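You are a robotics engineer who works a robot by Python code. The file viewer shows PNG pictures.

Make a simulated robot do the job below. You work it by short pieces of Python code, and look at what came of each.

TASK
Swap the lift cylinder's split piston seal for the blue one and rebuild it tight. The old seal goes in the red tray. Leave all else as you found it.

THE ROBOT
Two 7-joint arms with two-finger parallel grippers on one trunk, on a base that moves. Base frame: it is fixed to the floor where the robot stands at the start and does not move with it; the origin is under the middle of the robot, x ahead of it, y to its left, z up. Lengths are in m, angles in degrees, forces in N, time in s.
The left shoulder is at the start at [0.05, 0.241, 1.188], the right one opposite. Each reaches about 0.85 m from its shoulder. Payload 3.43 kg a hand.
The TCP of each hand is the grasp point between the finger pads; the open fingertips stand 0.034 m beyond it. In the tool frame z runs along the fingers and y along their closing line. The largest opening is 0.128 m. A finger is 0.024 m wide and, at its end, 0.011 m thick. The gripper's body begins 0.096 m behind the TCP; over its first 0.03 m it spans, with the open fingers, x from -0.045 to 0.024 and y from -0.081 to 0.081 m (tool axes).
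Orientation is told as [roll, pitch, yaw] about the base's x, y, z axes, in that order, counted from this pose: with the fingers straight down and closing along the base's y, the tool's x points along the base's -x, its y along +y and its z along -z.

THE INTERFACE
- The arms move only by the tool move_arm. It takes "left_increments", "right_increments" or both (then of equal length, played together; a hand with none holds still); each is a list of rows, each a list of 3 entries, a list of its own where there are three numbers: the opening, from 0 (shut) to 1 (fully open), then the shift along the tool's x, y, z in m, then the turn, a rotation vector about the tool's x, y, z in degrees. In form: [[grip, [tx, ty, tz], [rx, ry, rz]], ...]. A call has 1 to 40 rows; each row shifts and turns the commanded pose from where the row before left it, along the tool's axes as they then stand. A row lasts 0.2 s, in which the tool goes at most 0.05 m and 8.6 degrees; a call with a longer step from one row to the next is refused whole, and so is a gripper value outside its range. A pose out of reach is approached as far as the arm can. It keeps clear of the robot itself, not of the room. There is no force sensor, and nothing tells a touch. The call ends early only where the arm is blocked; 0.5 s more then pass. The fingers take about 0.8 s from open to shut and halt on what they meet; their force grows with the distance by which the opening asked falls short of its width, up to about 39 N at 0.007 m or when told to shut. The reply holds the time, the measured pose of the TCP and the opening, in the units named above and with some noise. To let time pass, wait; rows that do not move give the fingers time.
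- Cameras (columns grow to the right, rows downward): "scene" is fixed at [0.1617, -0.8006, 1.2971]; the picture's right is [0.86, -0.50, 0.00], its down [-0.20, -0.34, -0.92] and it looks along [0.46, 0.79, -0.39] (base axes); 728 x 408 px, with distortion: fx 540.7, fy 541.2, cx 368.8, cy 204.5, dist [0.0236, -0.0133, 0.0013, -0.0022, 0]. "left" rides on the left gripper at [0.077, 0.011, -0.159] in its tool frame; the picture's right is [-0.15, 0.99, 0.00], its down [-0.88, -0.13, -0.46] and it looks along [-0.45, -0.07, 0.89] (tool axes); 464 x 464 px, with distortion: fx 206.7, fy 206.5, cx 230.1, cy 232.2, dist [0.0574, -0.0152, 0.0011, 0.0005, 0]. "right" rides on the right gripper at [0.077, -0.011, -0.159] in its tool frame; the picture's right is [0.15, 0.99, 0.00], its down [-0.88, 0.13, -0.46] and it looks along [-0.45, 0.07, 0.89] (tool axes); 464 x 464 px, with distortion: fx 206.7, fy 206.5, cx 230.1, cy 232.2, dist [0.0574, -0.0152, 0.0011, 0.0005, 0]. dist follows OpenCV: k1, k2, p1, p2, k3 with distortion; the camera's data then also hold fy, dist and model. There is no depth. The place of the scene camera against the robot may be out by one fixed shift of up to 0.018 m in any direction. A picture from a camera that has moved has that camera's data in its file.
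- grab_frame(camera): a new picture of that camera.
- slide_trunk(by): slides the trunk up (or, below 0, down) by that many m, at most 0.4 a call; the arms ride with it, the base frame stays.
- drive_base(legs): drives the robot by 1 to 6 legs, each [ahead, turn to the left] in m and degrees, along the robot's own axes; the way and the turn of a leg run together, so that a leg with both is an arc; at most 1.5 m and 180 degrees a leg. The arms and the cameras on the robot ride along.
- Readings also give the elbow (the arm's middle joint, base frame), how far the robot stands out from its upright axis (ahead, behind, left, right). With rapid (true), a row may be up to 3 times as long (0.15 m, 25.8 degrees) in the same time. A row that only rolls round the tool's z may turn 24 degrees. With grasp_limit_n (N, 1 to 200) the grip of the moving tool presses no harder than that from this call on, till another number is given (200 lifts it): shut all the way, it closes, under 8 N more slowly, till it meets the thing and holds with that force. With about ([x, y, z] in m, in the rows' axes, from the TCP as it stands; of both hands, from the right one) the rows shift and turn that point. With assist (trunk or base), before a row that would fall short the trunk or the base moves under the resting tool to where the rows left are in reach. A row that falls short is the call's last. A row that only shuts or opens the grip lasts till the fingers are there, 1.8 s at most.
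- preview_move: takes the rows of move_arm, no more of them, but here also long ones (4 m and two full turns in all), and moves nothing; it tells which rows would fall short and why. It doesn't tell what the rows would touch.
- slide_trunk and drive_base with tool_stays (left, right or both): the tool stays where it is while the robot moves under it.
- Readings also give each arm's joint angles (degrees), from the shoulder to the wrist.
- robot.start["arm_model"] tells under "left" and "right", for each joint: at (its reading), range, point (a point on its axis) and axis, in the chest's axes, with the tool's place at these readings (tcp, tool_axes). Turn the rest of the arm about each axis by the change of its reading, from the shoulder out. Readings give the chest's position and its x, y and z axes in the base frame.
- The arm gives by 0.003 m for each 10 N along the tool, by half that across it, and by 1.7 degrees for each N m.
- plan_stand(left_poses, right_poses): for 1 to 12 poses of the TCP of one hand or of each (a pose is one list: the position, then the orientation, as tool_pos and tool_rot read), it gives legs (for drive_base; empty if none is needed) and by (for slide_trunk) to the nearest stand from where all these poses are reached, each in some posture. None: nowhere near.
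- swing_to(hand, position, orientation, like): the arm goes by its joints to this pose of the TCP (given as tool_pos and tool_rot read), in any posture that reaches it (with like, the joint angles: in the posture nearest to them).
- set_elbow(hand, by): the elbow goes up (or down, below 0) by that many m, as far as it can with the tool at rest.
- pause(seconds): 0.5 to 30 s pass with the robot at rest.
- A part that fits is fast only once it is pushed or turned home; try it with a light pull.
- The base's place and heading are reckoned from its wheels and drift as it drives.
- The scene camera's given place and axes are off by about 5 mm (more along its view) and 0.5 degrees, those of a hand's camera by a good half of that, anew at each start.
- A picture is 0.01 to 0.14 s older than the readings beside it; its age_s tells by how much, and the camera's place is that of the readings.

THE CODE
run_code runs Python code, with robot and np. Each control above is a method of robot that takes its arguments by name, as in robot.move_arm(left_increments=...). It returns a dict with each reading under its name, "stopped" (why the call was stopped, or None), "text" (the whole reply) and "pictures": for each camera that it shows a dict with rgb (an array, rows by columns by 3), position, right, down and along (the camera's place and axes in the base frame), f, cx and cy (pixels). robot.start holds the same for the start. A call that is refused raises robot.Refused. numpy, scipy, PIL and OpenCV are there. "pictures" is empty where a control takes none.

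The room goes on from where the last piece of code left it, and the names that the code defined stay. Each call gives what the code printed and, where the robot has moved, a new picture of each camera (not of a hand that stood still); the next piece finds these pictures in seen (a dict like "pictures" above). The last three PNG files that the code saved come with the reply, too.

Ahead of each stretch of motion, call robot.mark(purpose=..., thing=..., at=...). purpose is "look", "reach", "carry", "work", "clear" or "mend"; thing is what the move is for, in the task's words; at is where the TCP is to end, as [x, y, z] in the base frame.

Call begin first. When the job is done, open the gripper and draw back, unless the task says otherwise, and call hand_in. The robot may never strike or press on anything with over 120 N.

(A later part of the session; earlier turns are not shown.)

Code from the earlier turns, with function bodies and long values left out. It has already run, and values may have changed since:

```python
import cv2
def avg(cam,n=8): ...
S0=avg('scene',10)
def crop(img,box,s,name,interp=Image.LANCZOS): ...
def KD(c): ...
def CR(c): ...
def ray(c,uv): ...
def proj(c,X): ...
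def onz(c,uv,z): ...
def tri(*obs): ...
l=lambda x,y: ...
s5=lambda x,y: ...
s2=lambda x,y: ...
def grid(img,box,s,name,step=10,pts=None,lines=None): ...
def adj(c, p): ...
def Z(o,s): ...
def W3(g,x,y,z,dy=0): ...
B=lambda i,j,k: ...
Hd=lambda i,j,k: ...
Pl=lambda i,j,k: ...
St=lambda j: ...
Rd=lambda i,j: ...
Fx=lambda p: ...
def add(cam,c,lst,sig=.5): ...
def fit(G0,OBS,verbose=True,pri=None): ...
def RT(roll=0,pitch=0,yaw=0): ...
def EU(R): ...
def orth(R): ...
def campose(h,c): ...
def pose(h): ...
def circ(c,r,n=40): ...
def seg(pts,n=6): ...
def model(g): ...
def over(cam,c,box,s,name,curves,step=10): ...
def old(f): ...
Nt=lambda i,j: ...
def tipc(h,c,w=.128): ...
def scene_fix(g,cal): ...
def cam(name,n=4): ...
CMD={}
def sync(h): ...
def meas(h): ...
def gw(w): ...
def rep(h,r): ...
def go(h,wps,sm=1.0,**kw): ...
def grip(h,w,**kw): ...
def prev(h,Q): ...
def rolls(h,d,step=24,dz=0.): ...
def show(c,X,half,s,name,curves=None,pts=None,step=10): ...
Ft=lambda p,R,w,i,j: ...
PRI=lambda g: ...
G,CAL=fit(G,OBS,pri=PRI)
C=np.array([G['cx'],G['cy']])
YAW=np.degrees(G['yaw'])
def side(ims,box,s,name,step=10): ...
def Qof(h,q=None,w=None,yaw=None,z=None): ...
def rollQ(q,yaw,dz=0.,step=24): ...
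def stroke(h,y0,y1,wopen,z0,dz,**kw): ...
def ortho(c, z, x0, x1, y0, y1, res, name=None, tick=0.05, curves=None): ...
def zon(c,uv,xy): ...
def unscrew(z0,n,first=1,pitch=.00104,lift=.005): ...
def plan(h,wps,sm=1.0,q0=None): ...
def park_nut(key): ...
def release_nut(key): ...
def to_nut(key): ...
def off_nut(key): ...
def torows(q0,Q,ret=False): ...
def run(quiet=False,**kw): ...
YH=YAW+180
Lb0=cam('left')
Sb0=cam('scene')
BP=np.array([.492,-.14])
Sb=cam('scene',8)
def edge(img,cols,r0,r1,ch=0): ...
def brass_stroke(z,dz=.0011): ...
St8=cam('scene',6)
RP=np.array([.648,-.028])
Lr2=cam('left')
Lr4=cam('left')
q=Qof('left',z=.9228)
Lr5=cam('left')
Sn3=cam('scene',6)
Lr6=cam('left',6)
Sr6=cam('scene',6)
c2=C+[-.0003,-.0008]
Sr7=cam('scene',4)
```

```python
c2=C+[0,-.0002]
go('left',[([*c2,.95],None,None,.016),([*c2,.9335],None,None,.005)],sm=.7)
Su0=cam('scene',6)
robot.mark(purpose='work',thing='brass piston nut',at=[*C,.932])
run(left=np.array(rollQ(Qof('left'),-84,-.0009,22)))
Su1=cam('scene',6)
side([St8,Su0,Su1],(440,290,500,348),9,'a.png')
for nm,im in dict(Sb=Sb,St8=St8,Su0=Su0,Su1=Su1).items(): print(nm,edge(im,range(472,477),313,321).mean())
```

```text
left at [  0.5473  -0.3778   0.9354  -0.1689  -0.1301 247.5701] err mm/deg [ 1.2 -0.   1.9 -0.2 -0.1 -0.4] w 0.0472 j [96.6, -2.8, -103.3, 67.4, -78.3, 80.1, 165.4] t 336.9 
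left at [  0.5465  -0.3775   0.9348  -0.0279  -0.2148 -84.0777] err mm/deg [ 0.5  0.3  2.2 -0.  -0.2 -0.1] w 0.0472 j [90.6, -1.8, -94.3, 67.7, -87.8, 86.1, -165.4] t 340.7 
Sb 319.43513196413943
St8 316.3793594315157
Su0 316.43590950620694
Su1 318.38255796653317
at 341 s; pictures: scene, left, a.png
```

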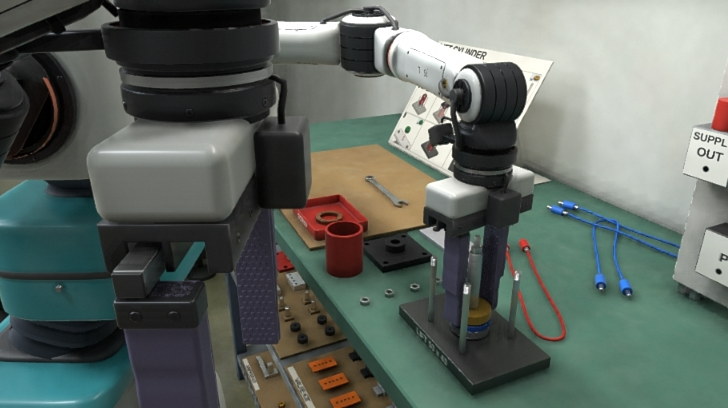

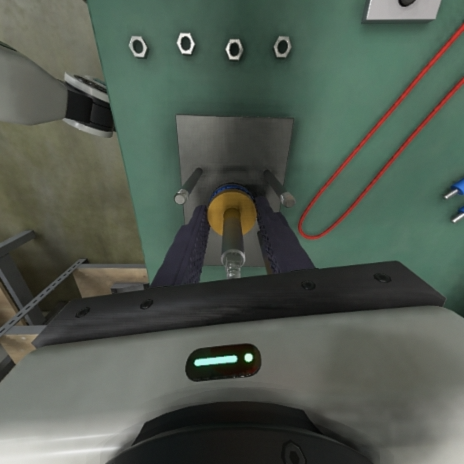

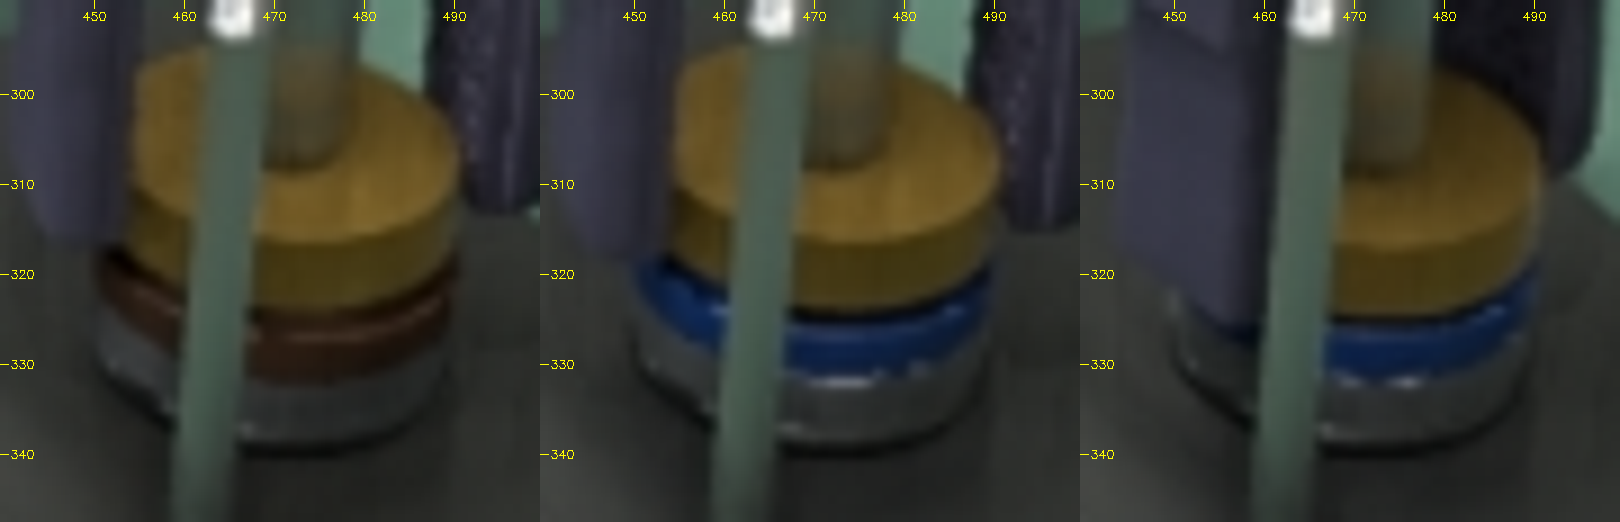

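```python
def cw_stroke(y1,z,dz,wopen,ytop,step=22,**kw):
    Q=[Qof('left',w=wopen)]; Q+=rollQ(Q[-1],ytop,z-Q[-1][2],step)
    Q.append(Qof('left',Q[-1],w=0)); Q+=rollQ(Q[-1],y1,dz,step)
    return run(left=np.array(Q),**kw)
cw_stroke(-84,.9345,-.001,.051,248)
Su2=cam('scene',6)
cw_stroke(-10,.934,-.0008,.051,248)
Su3=cam('scene',6)
side([Su2,Su3],(440,290,500,348),9,'a.png')
```

```text
left at [  0.5463  -0.3774   0.9337  -0.107   -0.0563 -83.9818] err mm/deg [ 0.2  0.4  0.2 -0.1 -0.1  0. ] w 0.0477 j [90.5, -1.8, -94.2, 67.7, -87.8, 86.2, -165.2] t 348.5 
left at [  0.5458  -0.3777   0.9331  -0.0734   0.1399 -10.1516] err mm/deg [-0.2  0.1 -0.1 -0.1  0.1 -0.1] w 0.0475 j [91.2, -1.9, -95.4, 67.6, -86.6, 85.3, -91.6] t 355.6
at 356 s; pictures: scene, left, a.png
```

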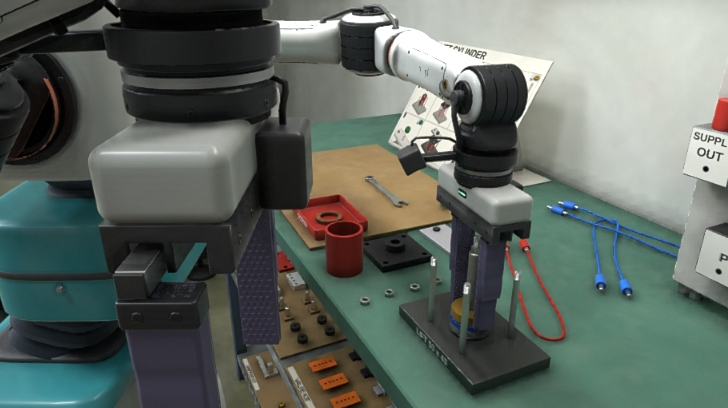

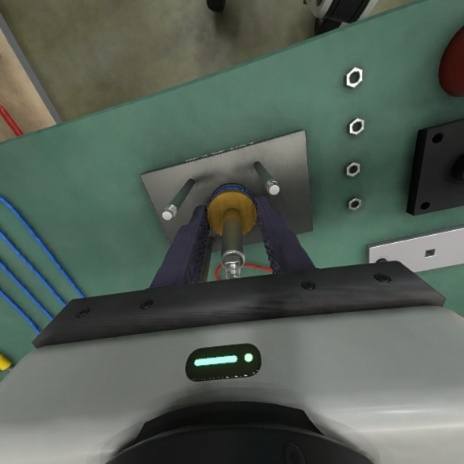

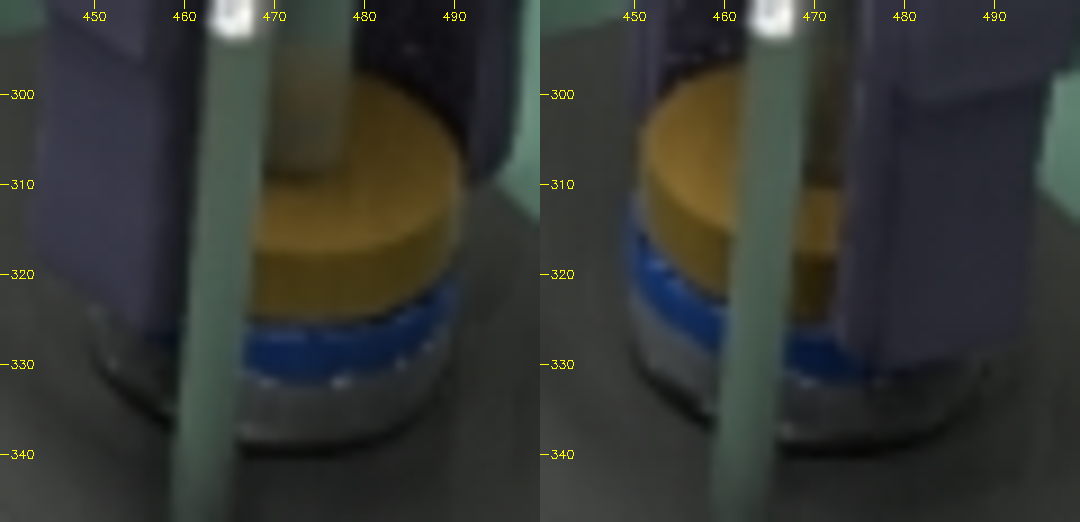

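```python
run(left=np.array(rollQ(Qof('left'),-84,-.0002,15)),grasp_limit_n=16)
e=meas('left')-CMD['left']
if e[5]<.5:
    Q=[Qof('left',w=.051)]; Q+=rollQ(Q[-1],150,.0008,22); Q.append(Qof('left',Q[-1],w=0)); Q+=rollQ(Q[-1],85.5,-.0002,15)
    run(left=np.array(Q),grasp_limit_n=16)
Su4=cam('scene',6); Lu4=cam('left')
side([Sb,Su4],(440,290,500,348),9,'a.png'); show(Su4,[*C,.93],100,5,'b.png',model(G)[:1])
```

```text
left at [  0.5465  -0.3778   0.9331  -0.0877  -0.0911 -84.0049] err mm/deg [ 0.5 -0.   0.1 -0.1 -0.1 -0. ] w 0.0476 j [90.5, -1.8, -94.4, 67.7, -87.8, 86.0, -165.3] t 357.0 
left at [ 0.5468 -0.3768  0.9337  0.1946  0.1127 85.319 ] err mm/deg [ 0.8  1.   0.1  0.2  0.1 -0.2] w 0.0482 j [92.7, -2.0, -97.5, 67.8, -84.5, 83.8, 3.9] t 361.6 
b.png box (372, 191, 572, 391) s 5
at 362 s; pictures: scene, left, a.png, b.png
```

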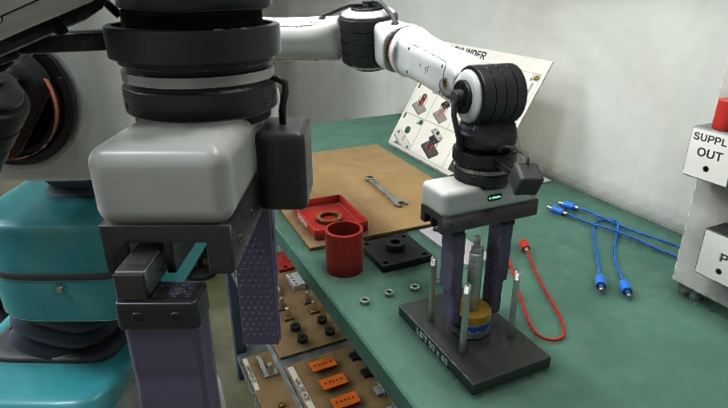

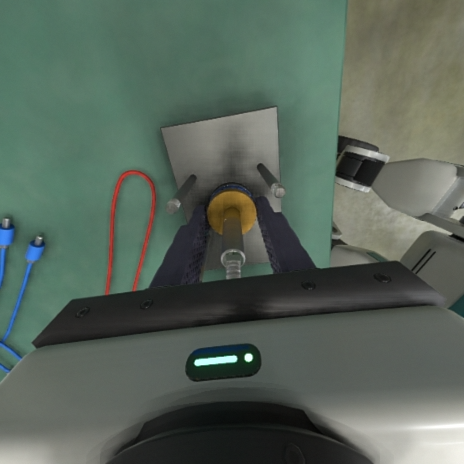

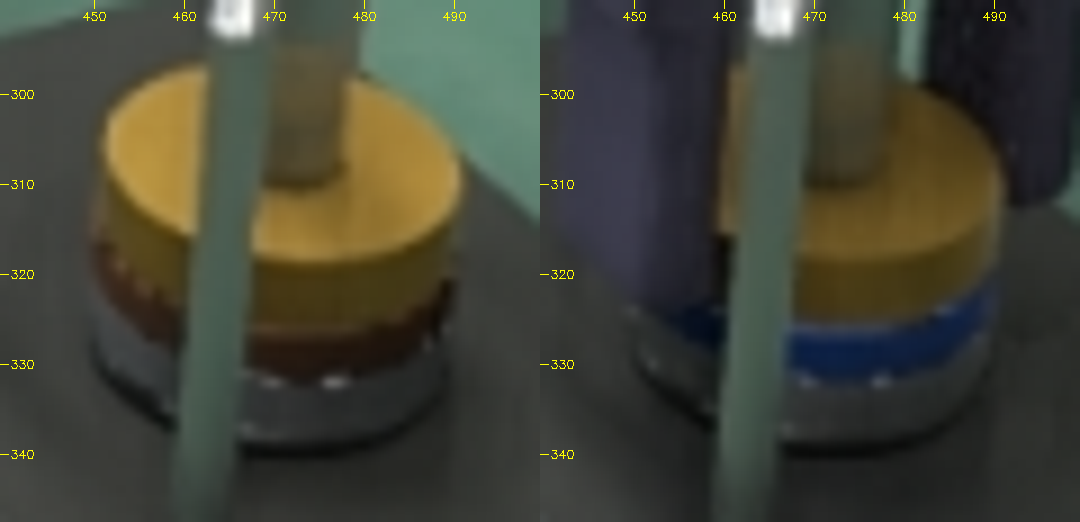

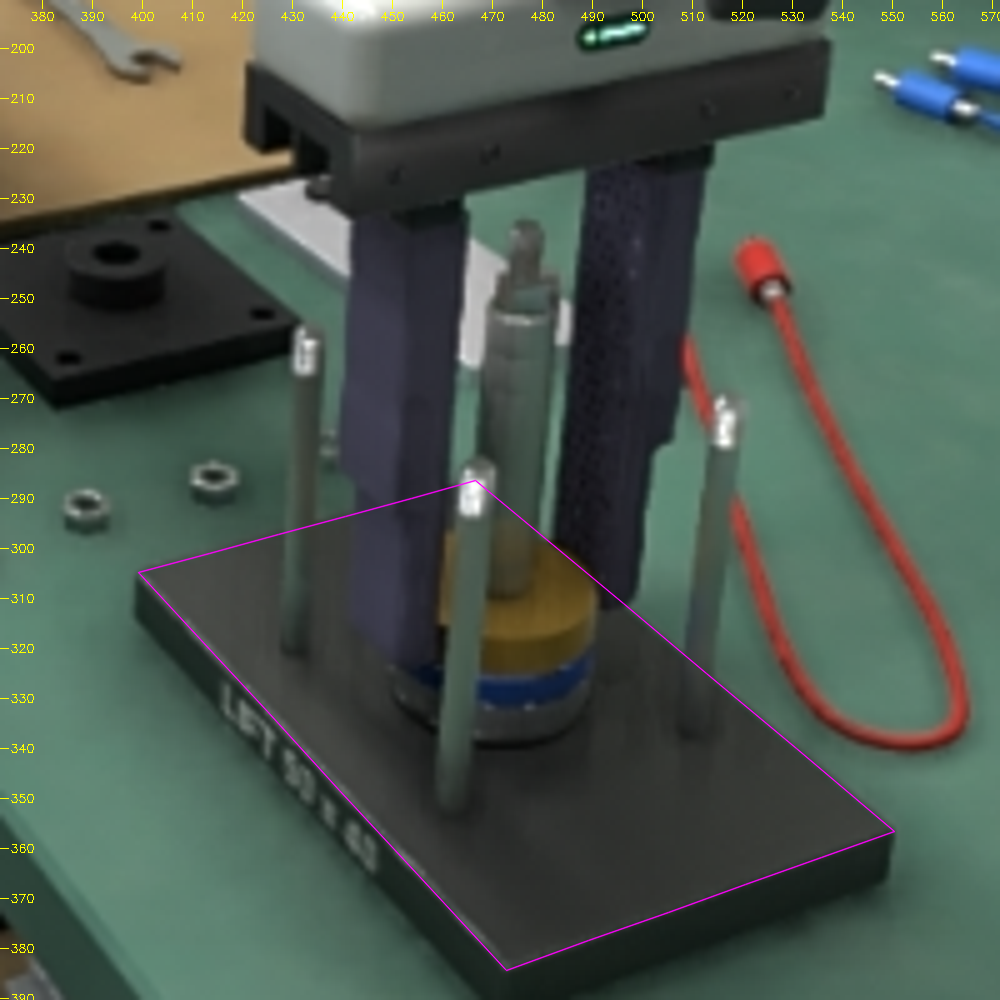

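```python
for k in range(4):
    run(left=np.array(rollQ(Qof('left'),CMD['left'][5]-40,0,10)))
    e=meas('left')-CMD['left']
    if e[5]>.45: break
Su5=cam('scene',6); Lu5=cam('left')
side([Sb,Su5],(440,290,500,348),9,'a.png'); show(Su5,[*C,.93],100,5,'b.png',model(G)[:1])
```

```text
left at [ 0.5468 -0.3774  0.9336 -0.0358  0.0332 45.4188] err mm/deg [ 0.7  0.4 -0.  -0.   0.  -0.1] w 0.0478 j [92.1, -2.0, -96.6, 67.8, -85.6, 84.4, -35.7] t 362.9 
left at [ 0.5476 -0.3775  0.934  -0.1554  0.5704  5.6987] err mm/deg [ 1.5  0.3  0.4 -0.2  0.6  0.2] w 0.0479 j [91.4, -1.7, -95.5, 67.6, -86.1, 85.0, -76.0] t 364.4 
left at [  0.5451  -0.3764   0.9342   0.1777   0.2794 -34.3411] err mm/deg [-1.   1.4  0.6  0.2  0.3  0.2] w 0.0478 j [91.0, -2.1, -95.1, 67.4, -86.9, 85.9, -115.7] t 365.6 
left at [  0.5474  -0.3776   0.934   -0.0347   0.2887 -74.1799] err mm/deg [ 1.3  0.2  0.4 -0.   0.3  0.3] w 0.0481 j [90.6, -2.2, -94.5, 66.9, -87.5, 86.3, -155.8] t 366.7 
b.png box (372, 191, 572, 391) s 5
at 367 s; pictures: scene, left, a.png, b.png
```

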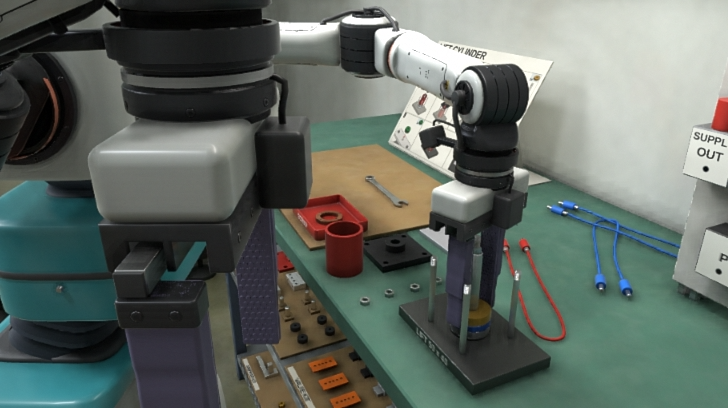

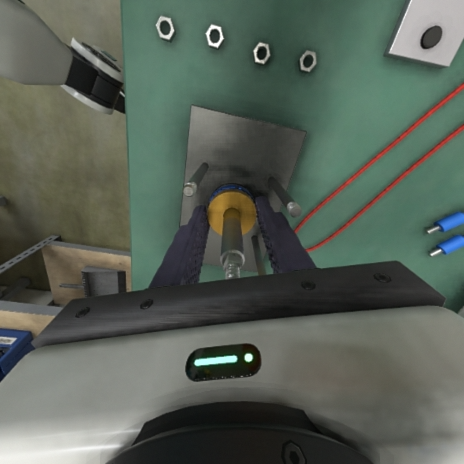

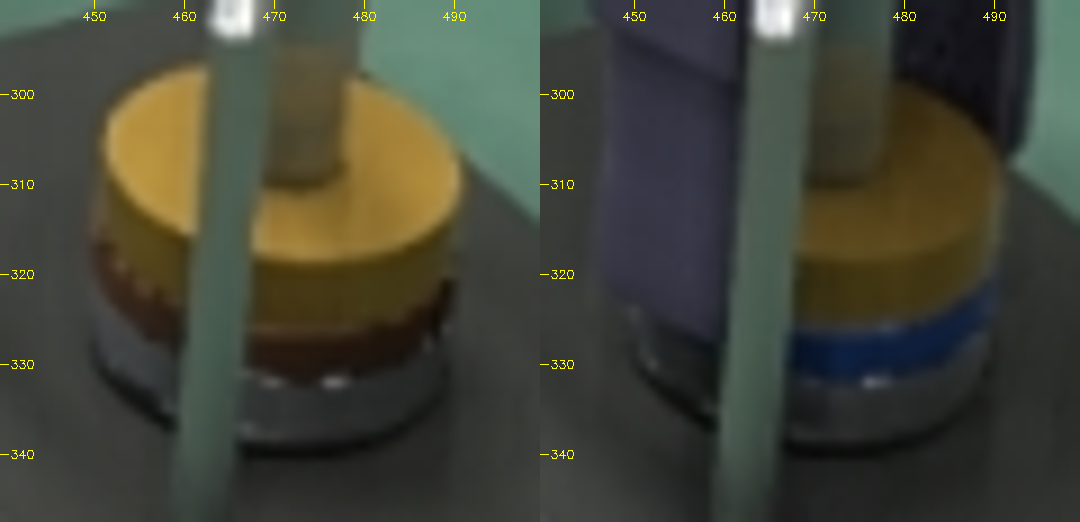

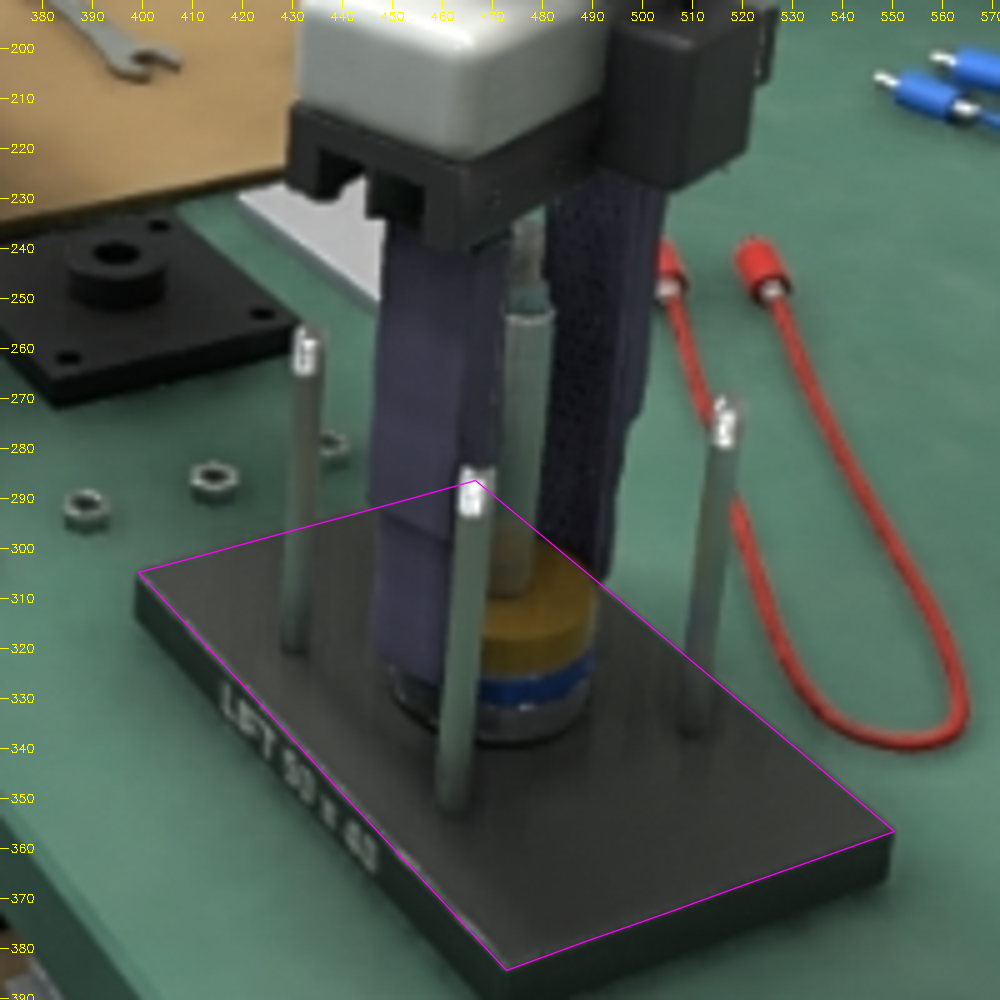

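```python
def basechk(S):
    # sub-pixel shift of two base corners against the first picture
    out=[]
    for (x,y) in[(472,385),(548,362),(402,310)]:
        a=cv2.cvtColor(S0['rgb'][y-10:y+10,x-10:x+10],cv2.COLOR_RGB2GRAY).astype('f4'); b=cv2.cvtColor(S['rgb'][y-10:y+10,x-10:x+10],cv2.COLOR_RGB2GRAY).astype('f4')
        try: out.append(np.round(cv2.findTransformECC(a,b,np.eye(2,3,dtype='f4'),cv2.MOTION_TRANSLATION)[1][:,2],2))
        except Exception: out.append(None)
    return out
grip('left',0,grasp_limit_n=200)
for k in range(3):
    q=Qof('left',yaw=CMD['left'][5]-4); run(left=np.array([q,q,q]))
    print(basechk(cam('scene',3)))
```

```text
left at [  0.5464  -0.3775   0.9335  -0.207   -0.0844 -74.532 ] err mm/deg [ 0.4  0.3 -0.1 -0.2 -0.1 -0. ] w 0.0479 j [90.6, -1.7, -94.4, 67.8, -87.6, 85.9, -155.8] t 367.2 
left at [  0.5478  -0.3752   0.9343   0.0209  -0.0113 -78.279 ] err mm/deg [ 1.7  2.6  0.7  0.  -0.   0.2] w 0.0474 j [90.6, -1.7, -94.5, 68.0, -87.7, 86.0, -159.4] t 367.9 
[array([ 0.46, -0.18], dtype=float32), array([ 0.09, -0.02], dtype=float32), array([-0.22,  0.36], dtype=float32)]
left at [  0.5465  -0.377    0.9332  -0.1028  -0.0166 -81.3869] err mm/deg [ 0.5  0.8 -0.4 -0.1 -0.   1.1] w 0.0474 j [90.6, -1.9, -94.4, 67.7, -87.7, 86.1, -162.6] t 368.6 
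[array([ 0.44, -0.17], dtype=float32), array([ 0.13, -0.05], dtype=float32), array([-0.2,  0.4], dtype=float32)]
left at [  0.5473  -0.3797   0.9323   0.0817  -0.068  -85.1147] err mm/deg [ 1.2 -1.9 -1.3  0.1 -0.1  1.4] w 0.0473 j [90.6, -1.9, -94.4, 67.7, -87.8, 86.1, -166.3] t 369.3 
[array([ 0.45, -0.2 ], dtype=float32), array([ 0.16, -0.02], dtype=float32), array([-0.17,  0.39], dtype=float32)]
at 369 s; pictures: scene, left
```

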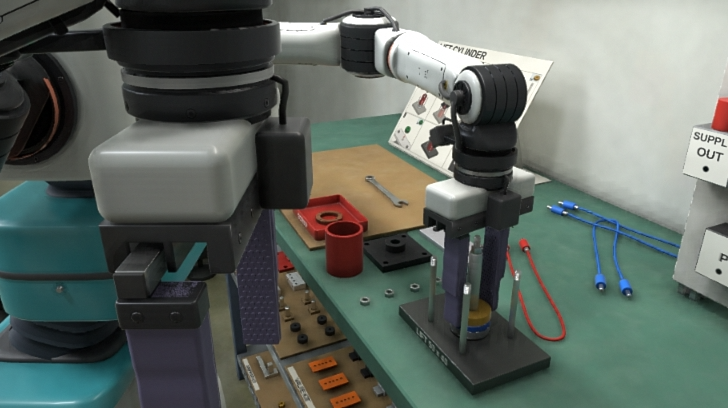

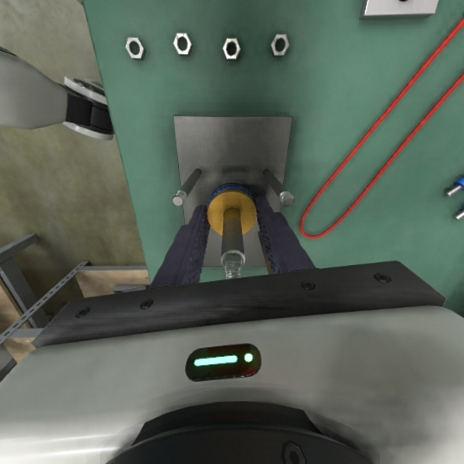

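```python
for nm in 'S1 S3 S4 S7 S9 S10 Sc Sd Sh0 Sh2 Sb0 Sb Sr0 St0 St1 St2 St3 St4 St5 St7 St8 St9 Ss0 Sn3 Su0 Su1 Su2 Su3 Su4 Su5'.split():
    print(nm,np.round(np.concatenate(basechk(globals()[nm])),2))
```

```text
S1 [ 0.21 -0.02  0.08  0.15 -0.18  0.37]
S3 [ 0.22  0.02  0.12  0.3  -0.02 -0.11]
S4 [ 0.49  0.09  0.03  0.11  0.03 -0.13]
S7 [ 0.35  0.05  0.05 -0.01  0.02 -0.08]
S9 [ 0.06 -0.02  0.02  0.01 -0.01  0.02]
S10 [ 0.66  0.03  0.05  0.17 -0.18  0.09]
Sc [ 0.78  0.11  0.04  0.05 -0.12  0.41]
Sd [ 0.13 -0.03  0.12  0.18 -0.03 -0.04]
Sh0 [ 0.04 -0.11  0.09  0.28  0.01 -0.08]
Sh2 [ 0.11 -0.13  0.07  0.25  0.14 -0.05]
Sb0 [ 0.09 -0.16  0.05  0.02 -0.04 -0.1 ]
Sb [ 0.09 -0.14  0.06  0.16 -0.02  0.07]
Sr0 [ 0.12 -0.17  0.04  0.01 -0.04 -0.14]
St0 [ 0.11 -0.16  0.03  0.   -0.02 -0.06]
St1 [ 0.11 -0.16  0.06  0.08 -0.03 -0.03]
St2 [ 0.58  0.01  0.02  0.11 -0.04 -0.05]
St3 [ 0.21 -0.09  0.06  0.2  -0.07 -0.03]
St4 [ 0.59  0.02  0.06  0.21 -0.06 -0.05]
St5 [ 0.6   0.02  0.04  0.2  -0.05 -0.05]
St7 [ 0.55  0.01  0.06  0.2  -0.09 -0.06]
St8 [ 0.45 -0.02  0.04  0.18 -0.01 -0.02]
St9 [ 0.4  -0.01  0.05  0.19 -0.04 -0.04]
Ss0 [ 0.02 -0.2   0.03  0.01 -0.01 -0.1 ]
Sn3 [-0.03 -0.16 -0.    0.06  0.02 -0.03]
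Su0 [ 0.44  0.02  0.05  0.42 -0.06 -0.02]
Su1 [ 0.09 -0.13  0.02  0.4  -0.04  0.01]
Su2 [ 0.12 -0.14  0.04  0.39 -0.04 -0.02]
Su3 [-0.01 -0.14  0.03  0.15 -0.03 -0.03]
Su4 [ 0.49 -0.28  0.13 -0.05 -0.23  0.42]
Su5 [ 0.44 -0.19  0.12 -0.05 -0.21  0.23]
at 369 s; pictures: none, as the robot has not moved
```

```python
Q=[Qof('left',w=.051)]; Q+=rollQ(Q[-1],25,0,22); Q.append(Qof('left',Q[-1],w=0)); run(left=np.array(Q))
for k in range(3):
    Q=rollQ(Qof('left'),CMD['left'][5]-10,0,5); run(left=np.array(Q+Q[-1:]))
    b=np.concatenate(basechk(cam('scene',3))); print(np.round(b,2))
    if np.abs(b).max()>1: break
```

```text
left at [ 0.5454 -0.3773  0.9332  0.0741  0.1252 25.0477] err mm/deg [-0.7  0.5 -0.4  0.1  0.1  0.1] w 0.0479 j [91.7, -2.1, -96.5, 67.5, -85.8, 84.5, -56.3] t 372.3 
left at [ 0.5448 -0.3781  0.9334 -0.1521 -0.0291 15.4465] err mm/deg [-1.2 -0.3 -0.2 -0.2 -0.   0.5] w 0.0479 j [91.6, -2.0, -96.3, 67.8, -86.1, 84.6, -65.7] t 373.1 
[ 0.35 -0.22  0.07 -0.12 -0.17  0.14]
left at [ 0.5461 -0.3777  0.9332  0.1064  0.3016  6.275 ] err mm/deg [ 0.   0.1 -0.4  0.1  0.3  1.3] w 0.0472 j [91.4, -2.2, -96.0, 67.1, -86.0, 84.9, -75.3] t 374.2 
[ 0.33 -0.28  0.04 -0.12 -0.14  0.11]
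left at [ 0.5443 -0.3768  0.9336  0.1542  0.3463 -4.7706] err mm/deg [-1.8  1.   0.   0.2  0.3  0.2] w 0.0477 j [91.3, -2.2, -95.9, 67.4, -86.2, 85.1, -86.1] t 375.6 
[ 0.41 -0.17  0.11 -0.06 -0.18  0.22]
at 376 s; pictures: scene, left
```

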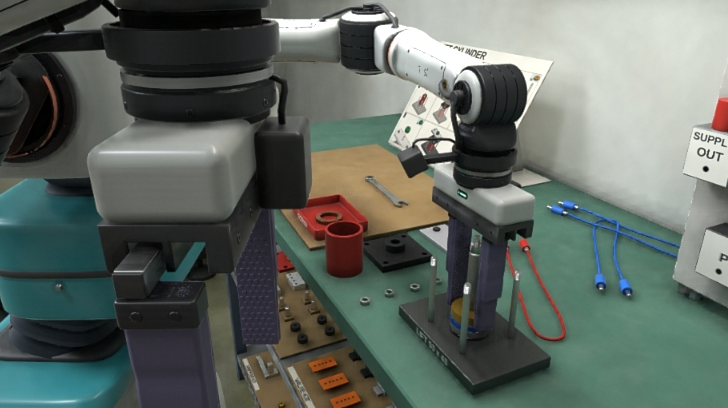

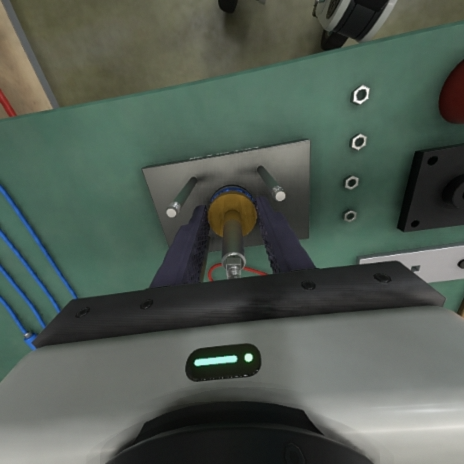

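```python
grip('left',.058)
robot.mark(purpose='reach',thing='red barrel',at=[*BP,.9428])
go('left',[([*C,.96],None,None,.02),([*C,1.01],None,None,.035),([*C,1.052],YAW+10,.064,.035),([.535,-.32,1.056],YAW+28,.072,.04),([.497,-.17,1.02],YAW+70,.074,.04),([*BP,.985],YAW+88,.074,.03),([*BP,.9428],YAW+90,.072,.02)])
Lb5=cam('left'); Su6=cam('scene',6)
side([Lb0,Lb5],(185,160,280,260),7,'b.png'); side([Sb,Su6],(440,228,500,348),8,'a.png')
```

```text
left at [ 0.5467 -0.3778  0.9342  0.0446  0.3483 -5.1244] err mm/deg [ 0.6  0.   0.6  0.   0.3 -0.1] w 0.0577 j [91.2, -2.0, -95.8, 67.2, -86.2, 85.1, -86.8] t 376.4 
left at [ 0.4922 -0.1388  0.9417  0.2964  0.0526 85.3741] err mm/deg [ 0.1  1.2 -1.1  0.3  0.1 -0.1] w 0.0728 j [100.0, 37.8, -101.9, 129.4, -87.3, 80.4, 25.3] t 380.3
at 380 s; pictures: scene, left, b.png, a.png
```

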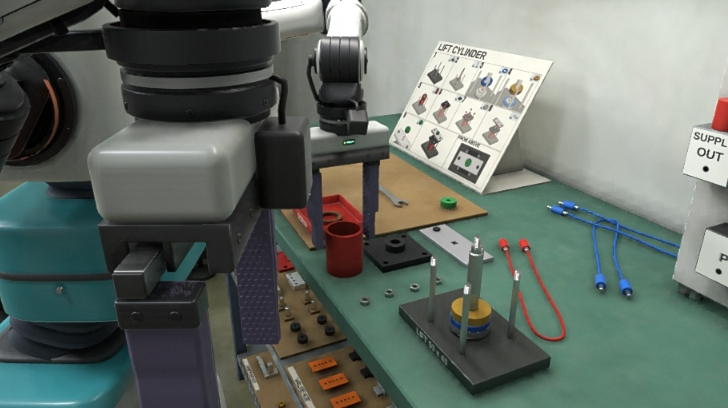

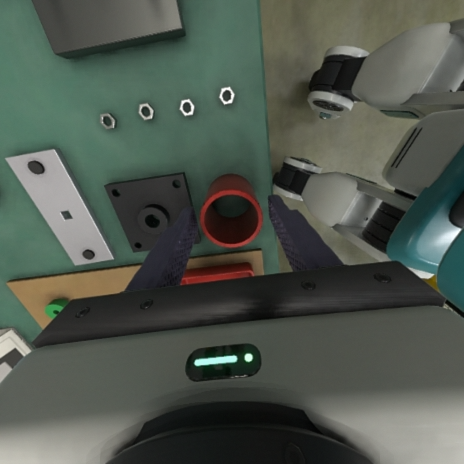

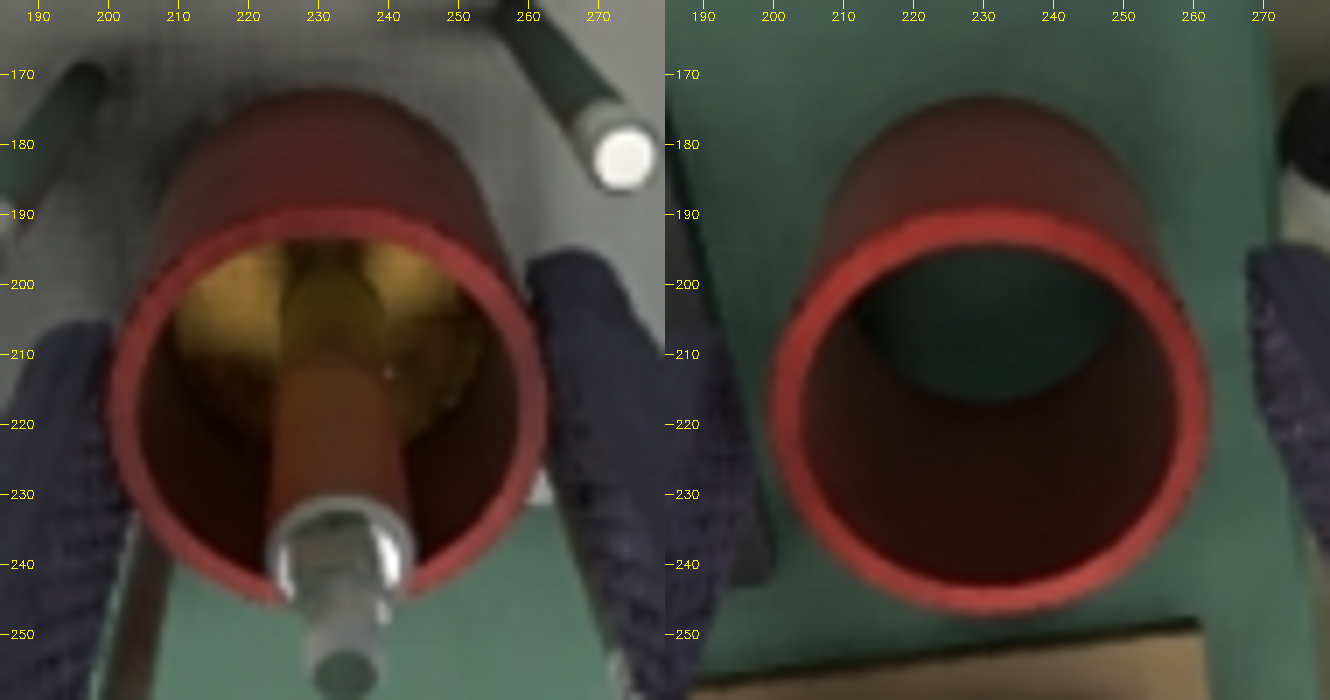

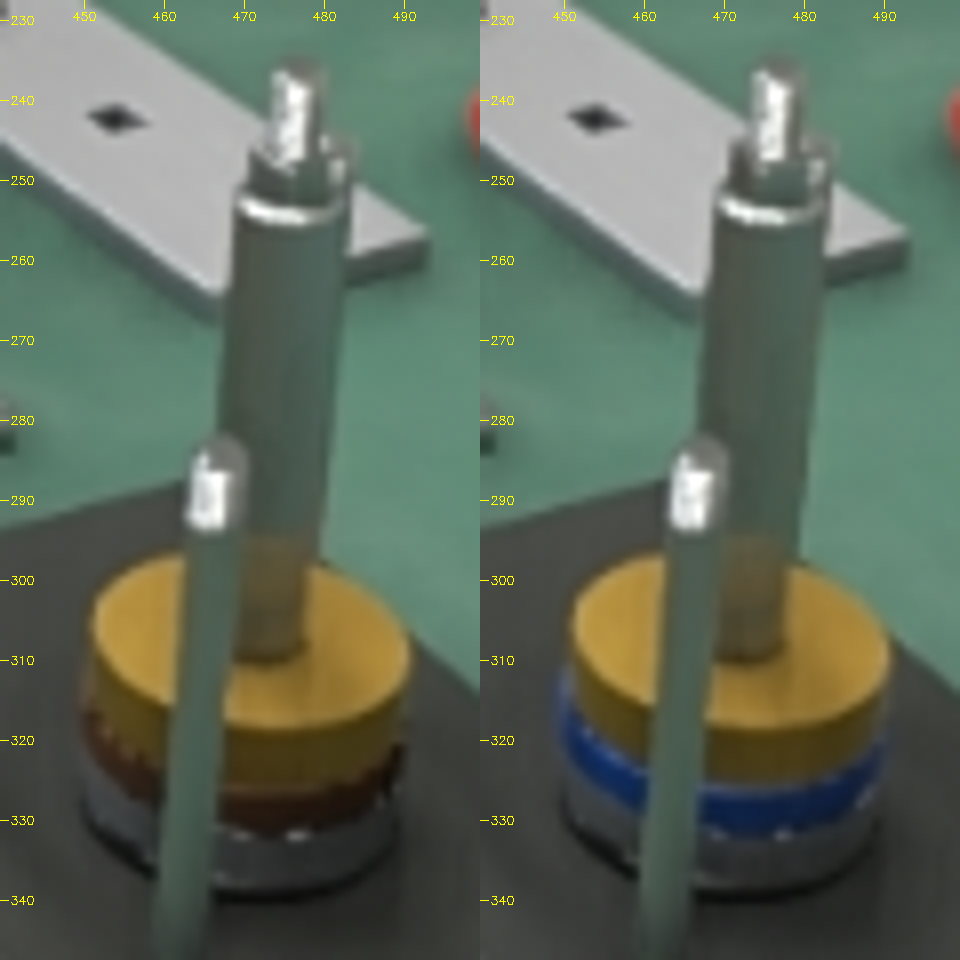

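```python
grip('left',0); Lb6=cam('left')
robot.mark(purpose='carry',thing='red barrel',at=[*C,.958])
c2=C+[.0005,0]
go('left',[([*BP,.98],None,None,.02),([.497,-.16,1.06],YAW+112,None,.04),([.535,-.31,1.112],YAW+155,None,.04),([*c2,1.108],YH,None,.025),([*c2,1.085],YH,None,.018),([*c2,1.02],YH,None,.025),([*c2,.994],YH,None,.01)])
Lb7=cam('left',6); Sb7=cam('scene',8)
side([Lb0,Lb7],(185,160,280,260),7,'b.png'); show(Sb7,[*C,.91],32,16,'a.png',[circ([*C,.911],.029)],step=5)
```

```text
left at [ 0.4921 -0.1389  0.9418  0.2351  0.0891 85.3524] err mm/deg [ 0.   1.  -1.   0.2  0.1 -0.1] w 0.0576 j [100.0, 37.8, -101.9, 129.5, -87.3, 80.4, 25.3] t 381.4 
left at [  0.5471  -0.3775   0.9947   0.0517  -0.2684 175.4601] err mm/deg [ 0.5  0.   0.7  0.1 -0.3 -0. ] w 0.0576 j [105.9, -3.1, -105.6, 67.1, -68.5, 81.6, 91.2] t 386.0 
a.png box (439, 273, 503, 337) s 16
at 386 s; pictures: scene, left, b.png, a.png
```

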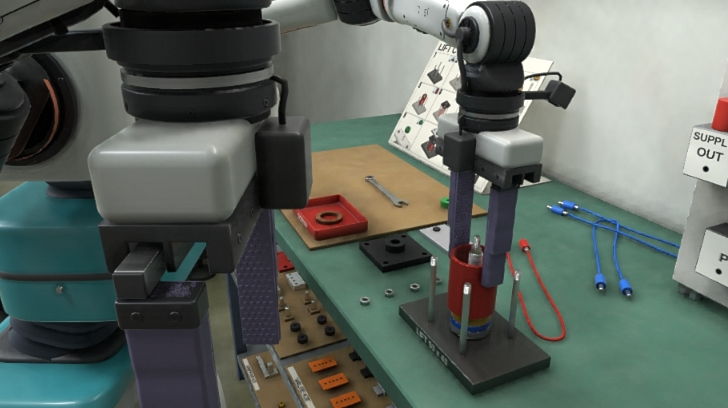

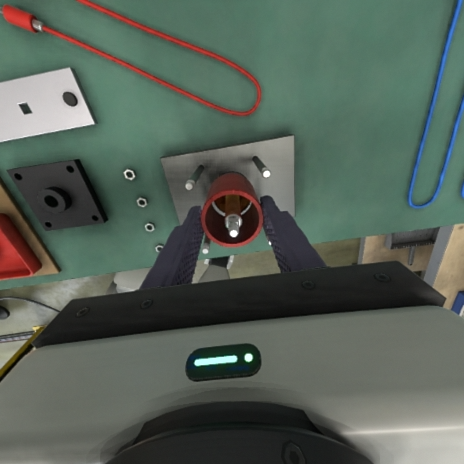

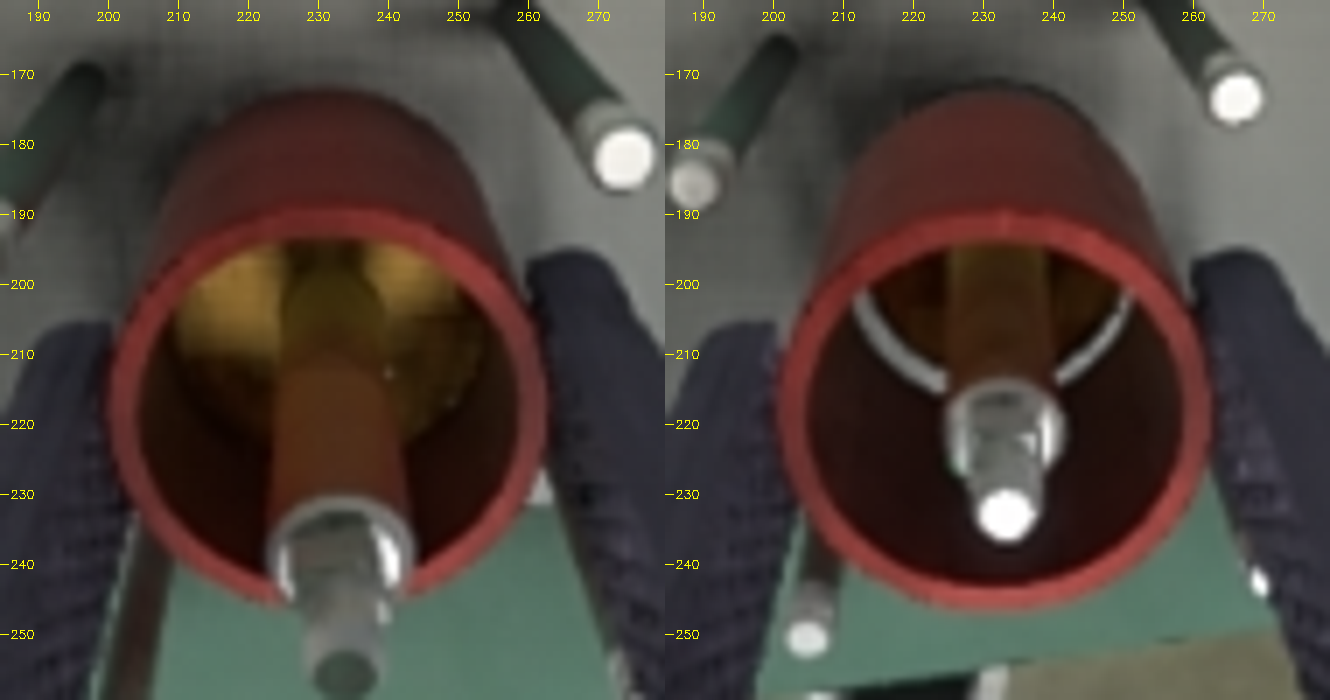

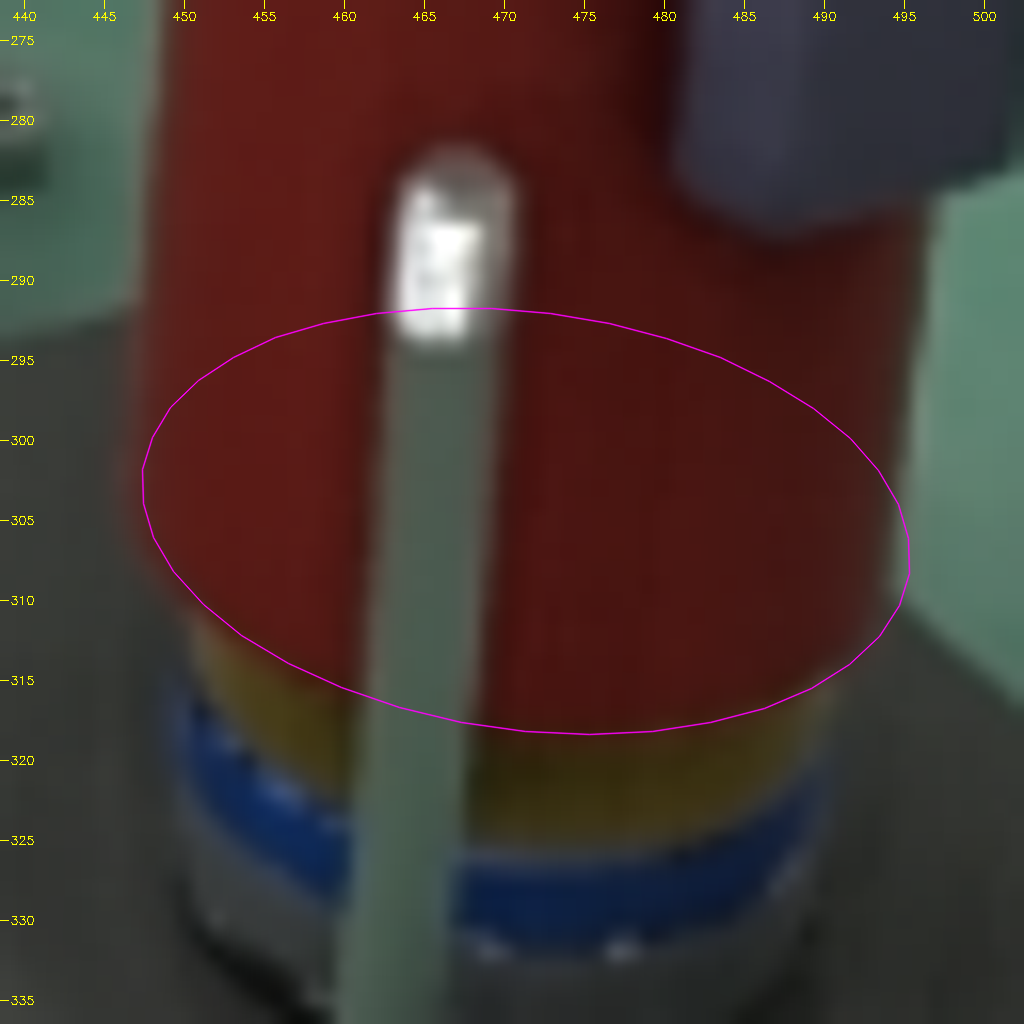

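```python
c2=C+[.0009,-.0007]
go('left',[([*c2,.993],None,None,.001),([*c2,.982],None,None,.003)],sm=.6)
e=meas('left')-CMD['left']
if e[2]<.003:
    go('left',[([*c2,.970],None,None,.003)],sm=.6)
Sb8=cam('scene',6); side([Sb7,Sb8],(435,265,505,348),10,'a.png')
```

```text
left at [  0.547   -0.3773   0.9823   0.0325  -0.2768 175.4604] err mm/deg [ 0.1  0.9  0.3  0.  -0.3 -0. ] w 0.0576 j [104.8, -3.4, -106.3, 67.0, -69.2, 80.5, 91.4] t 387.4 
left at [  0.5456  -0.3786   0.9702   0.1529  -0.3723 175.5286] err mm/deg [-1.3 -0.3  0.2  0.2 -0.4  0. ] w 0.0576 j [103.8, -3.4, -107.0, 67.4, -69.9, 79.4, 91.7] t 388.9
at 389 s; pictures: scene, left, a.png
```

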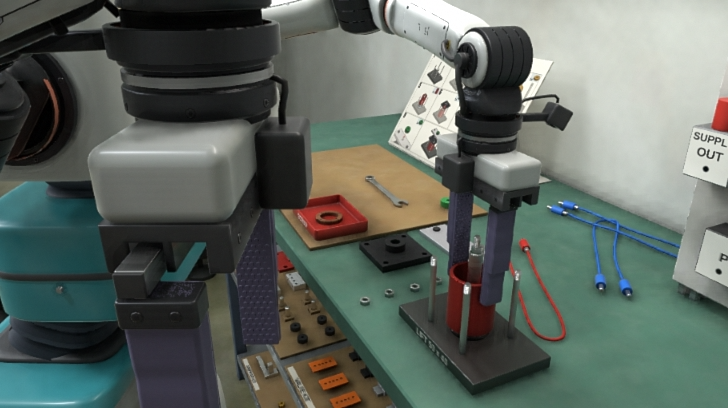

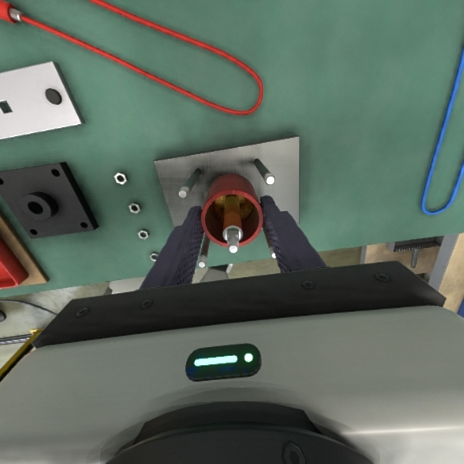

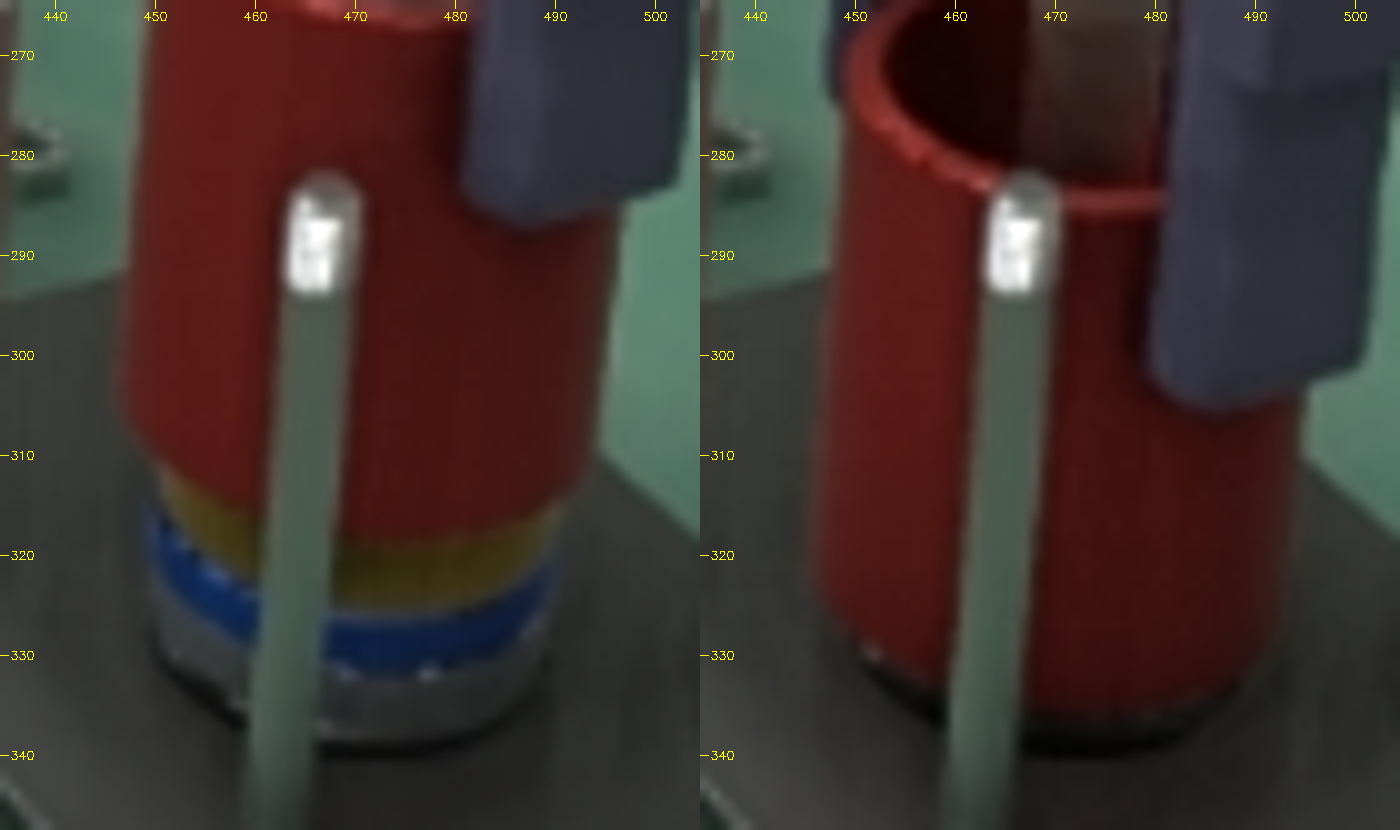

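```python
robot.mark(purpose='work',thing='red barrel',at=[*C,.958])
c2=C+[.0007,-.0004]
go('left',[([*c2,.9545],None,None,.004)],sm=.6)
Sb9=cam('scene',6); side([Sb0,Sb9],(435,260,505,348),10,'a.png')
```

```text
left at [  0.5467  -0.3777   0.9606   0.0926   0.115  175.5581] err mm/deg [-0.   0.2  6.1  0.1  0.1  0.1] w 0.0576 j [102.9, -3.6, -107.6, 67.5, -70.7, 78.4, 92.0] t 390.1
at 390 s; pictures: scene, left, a.png
```

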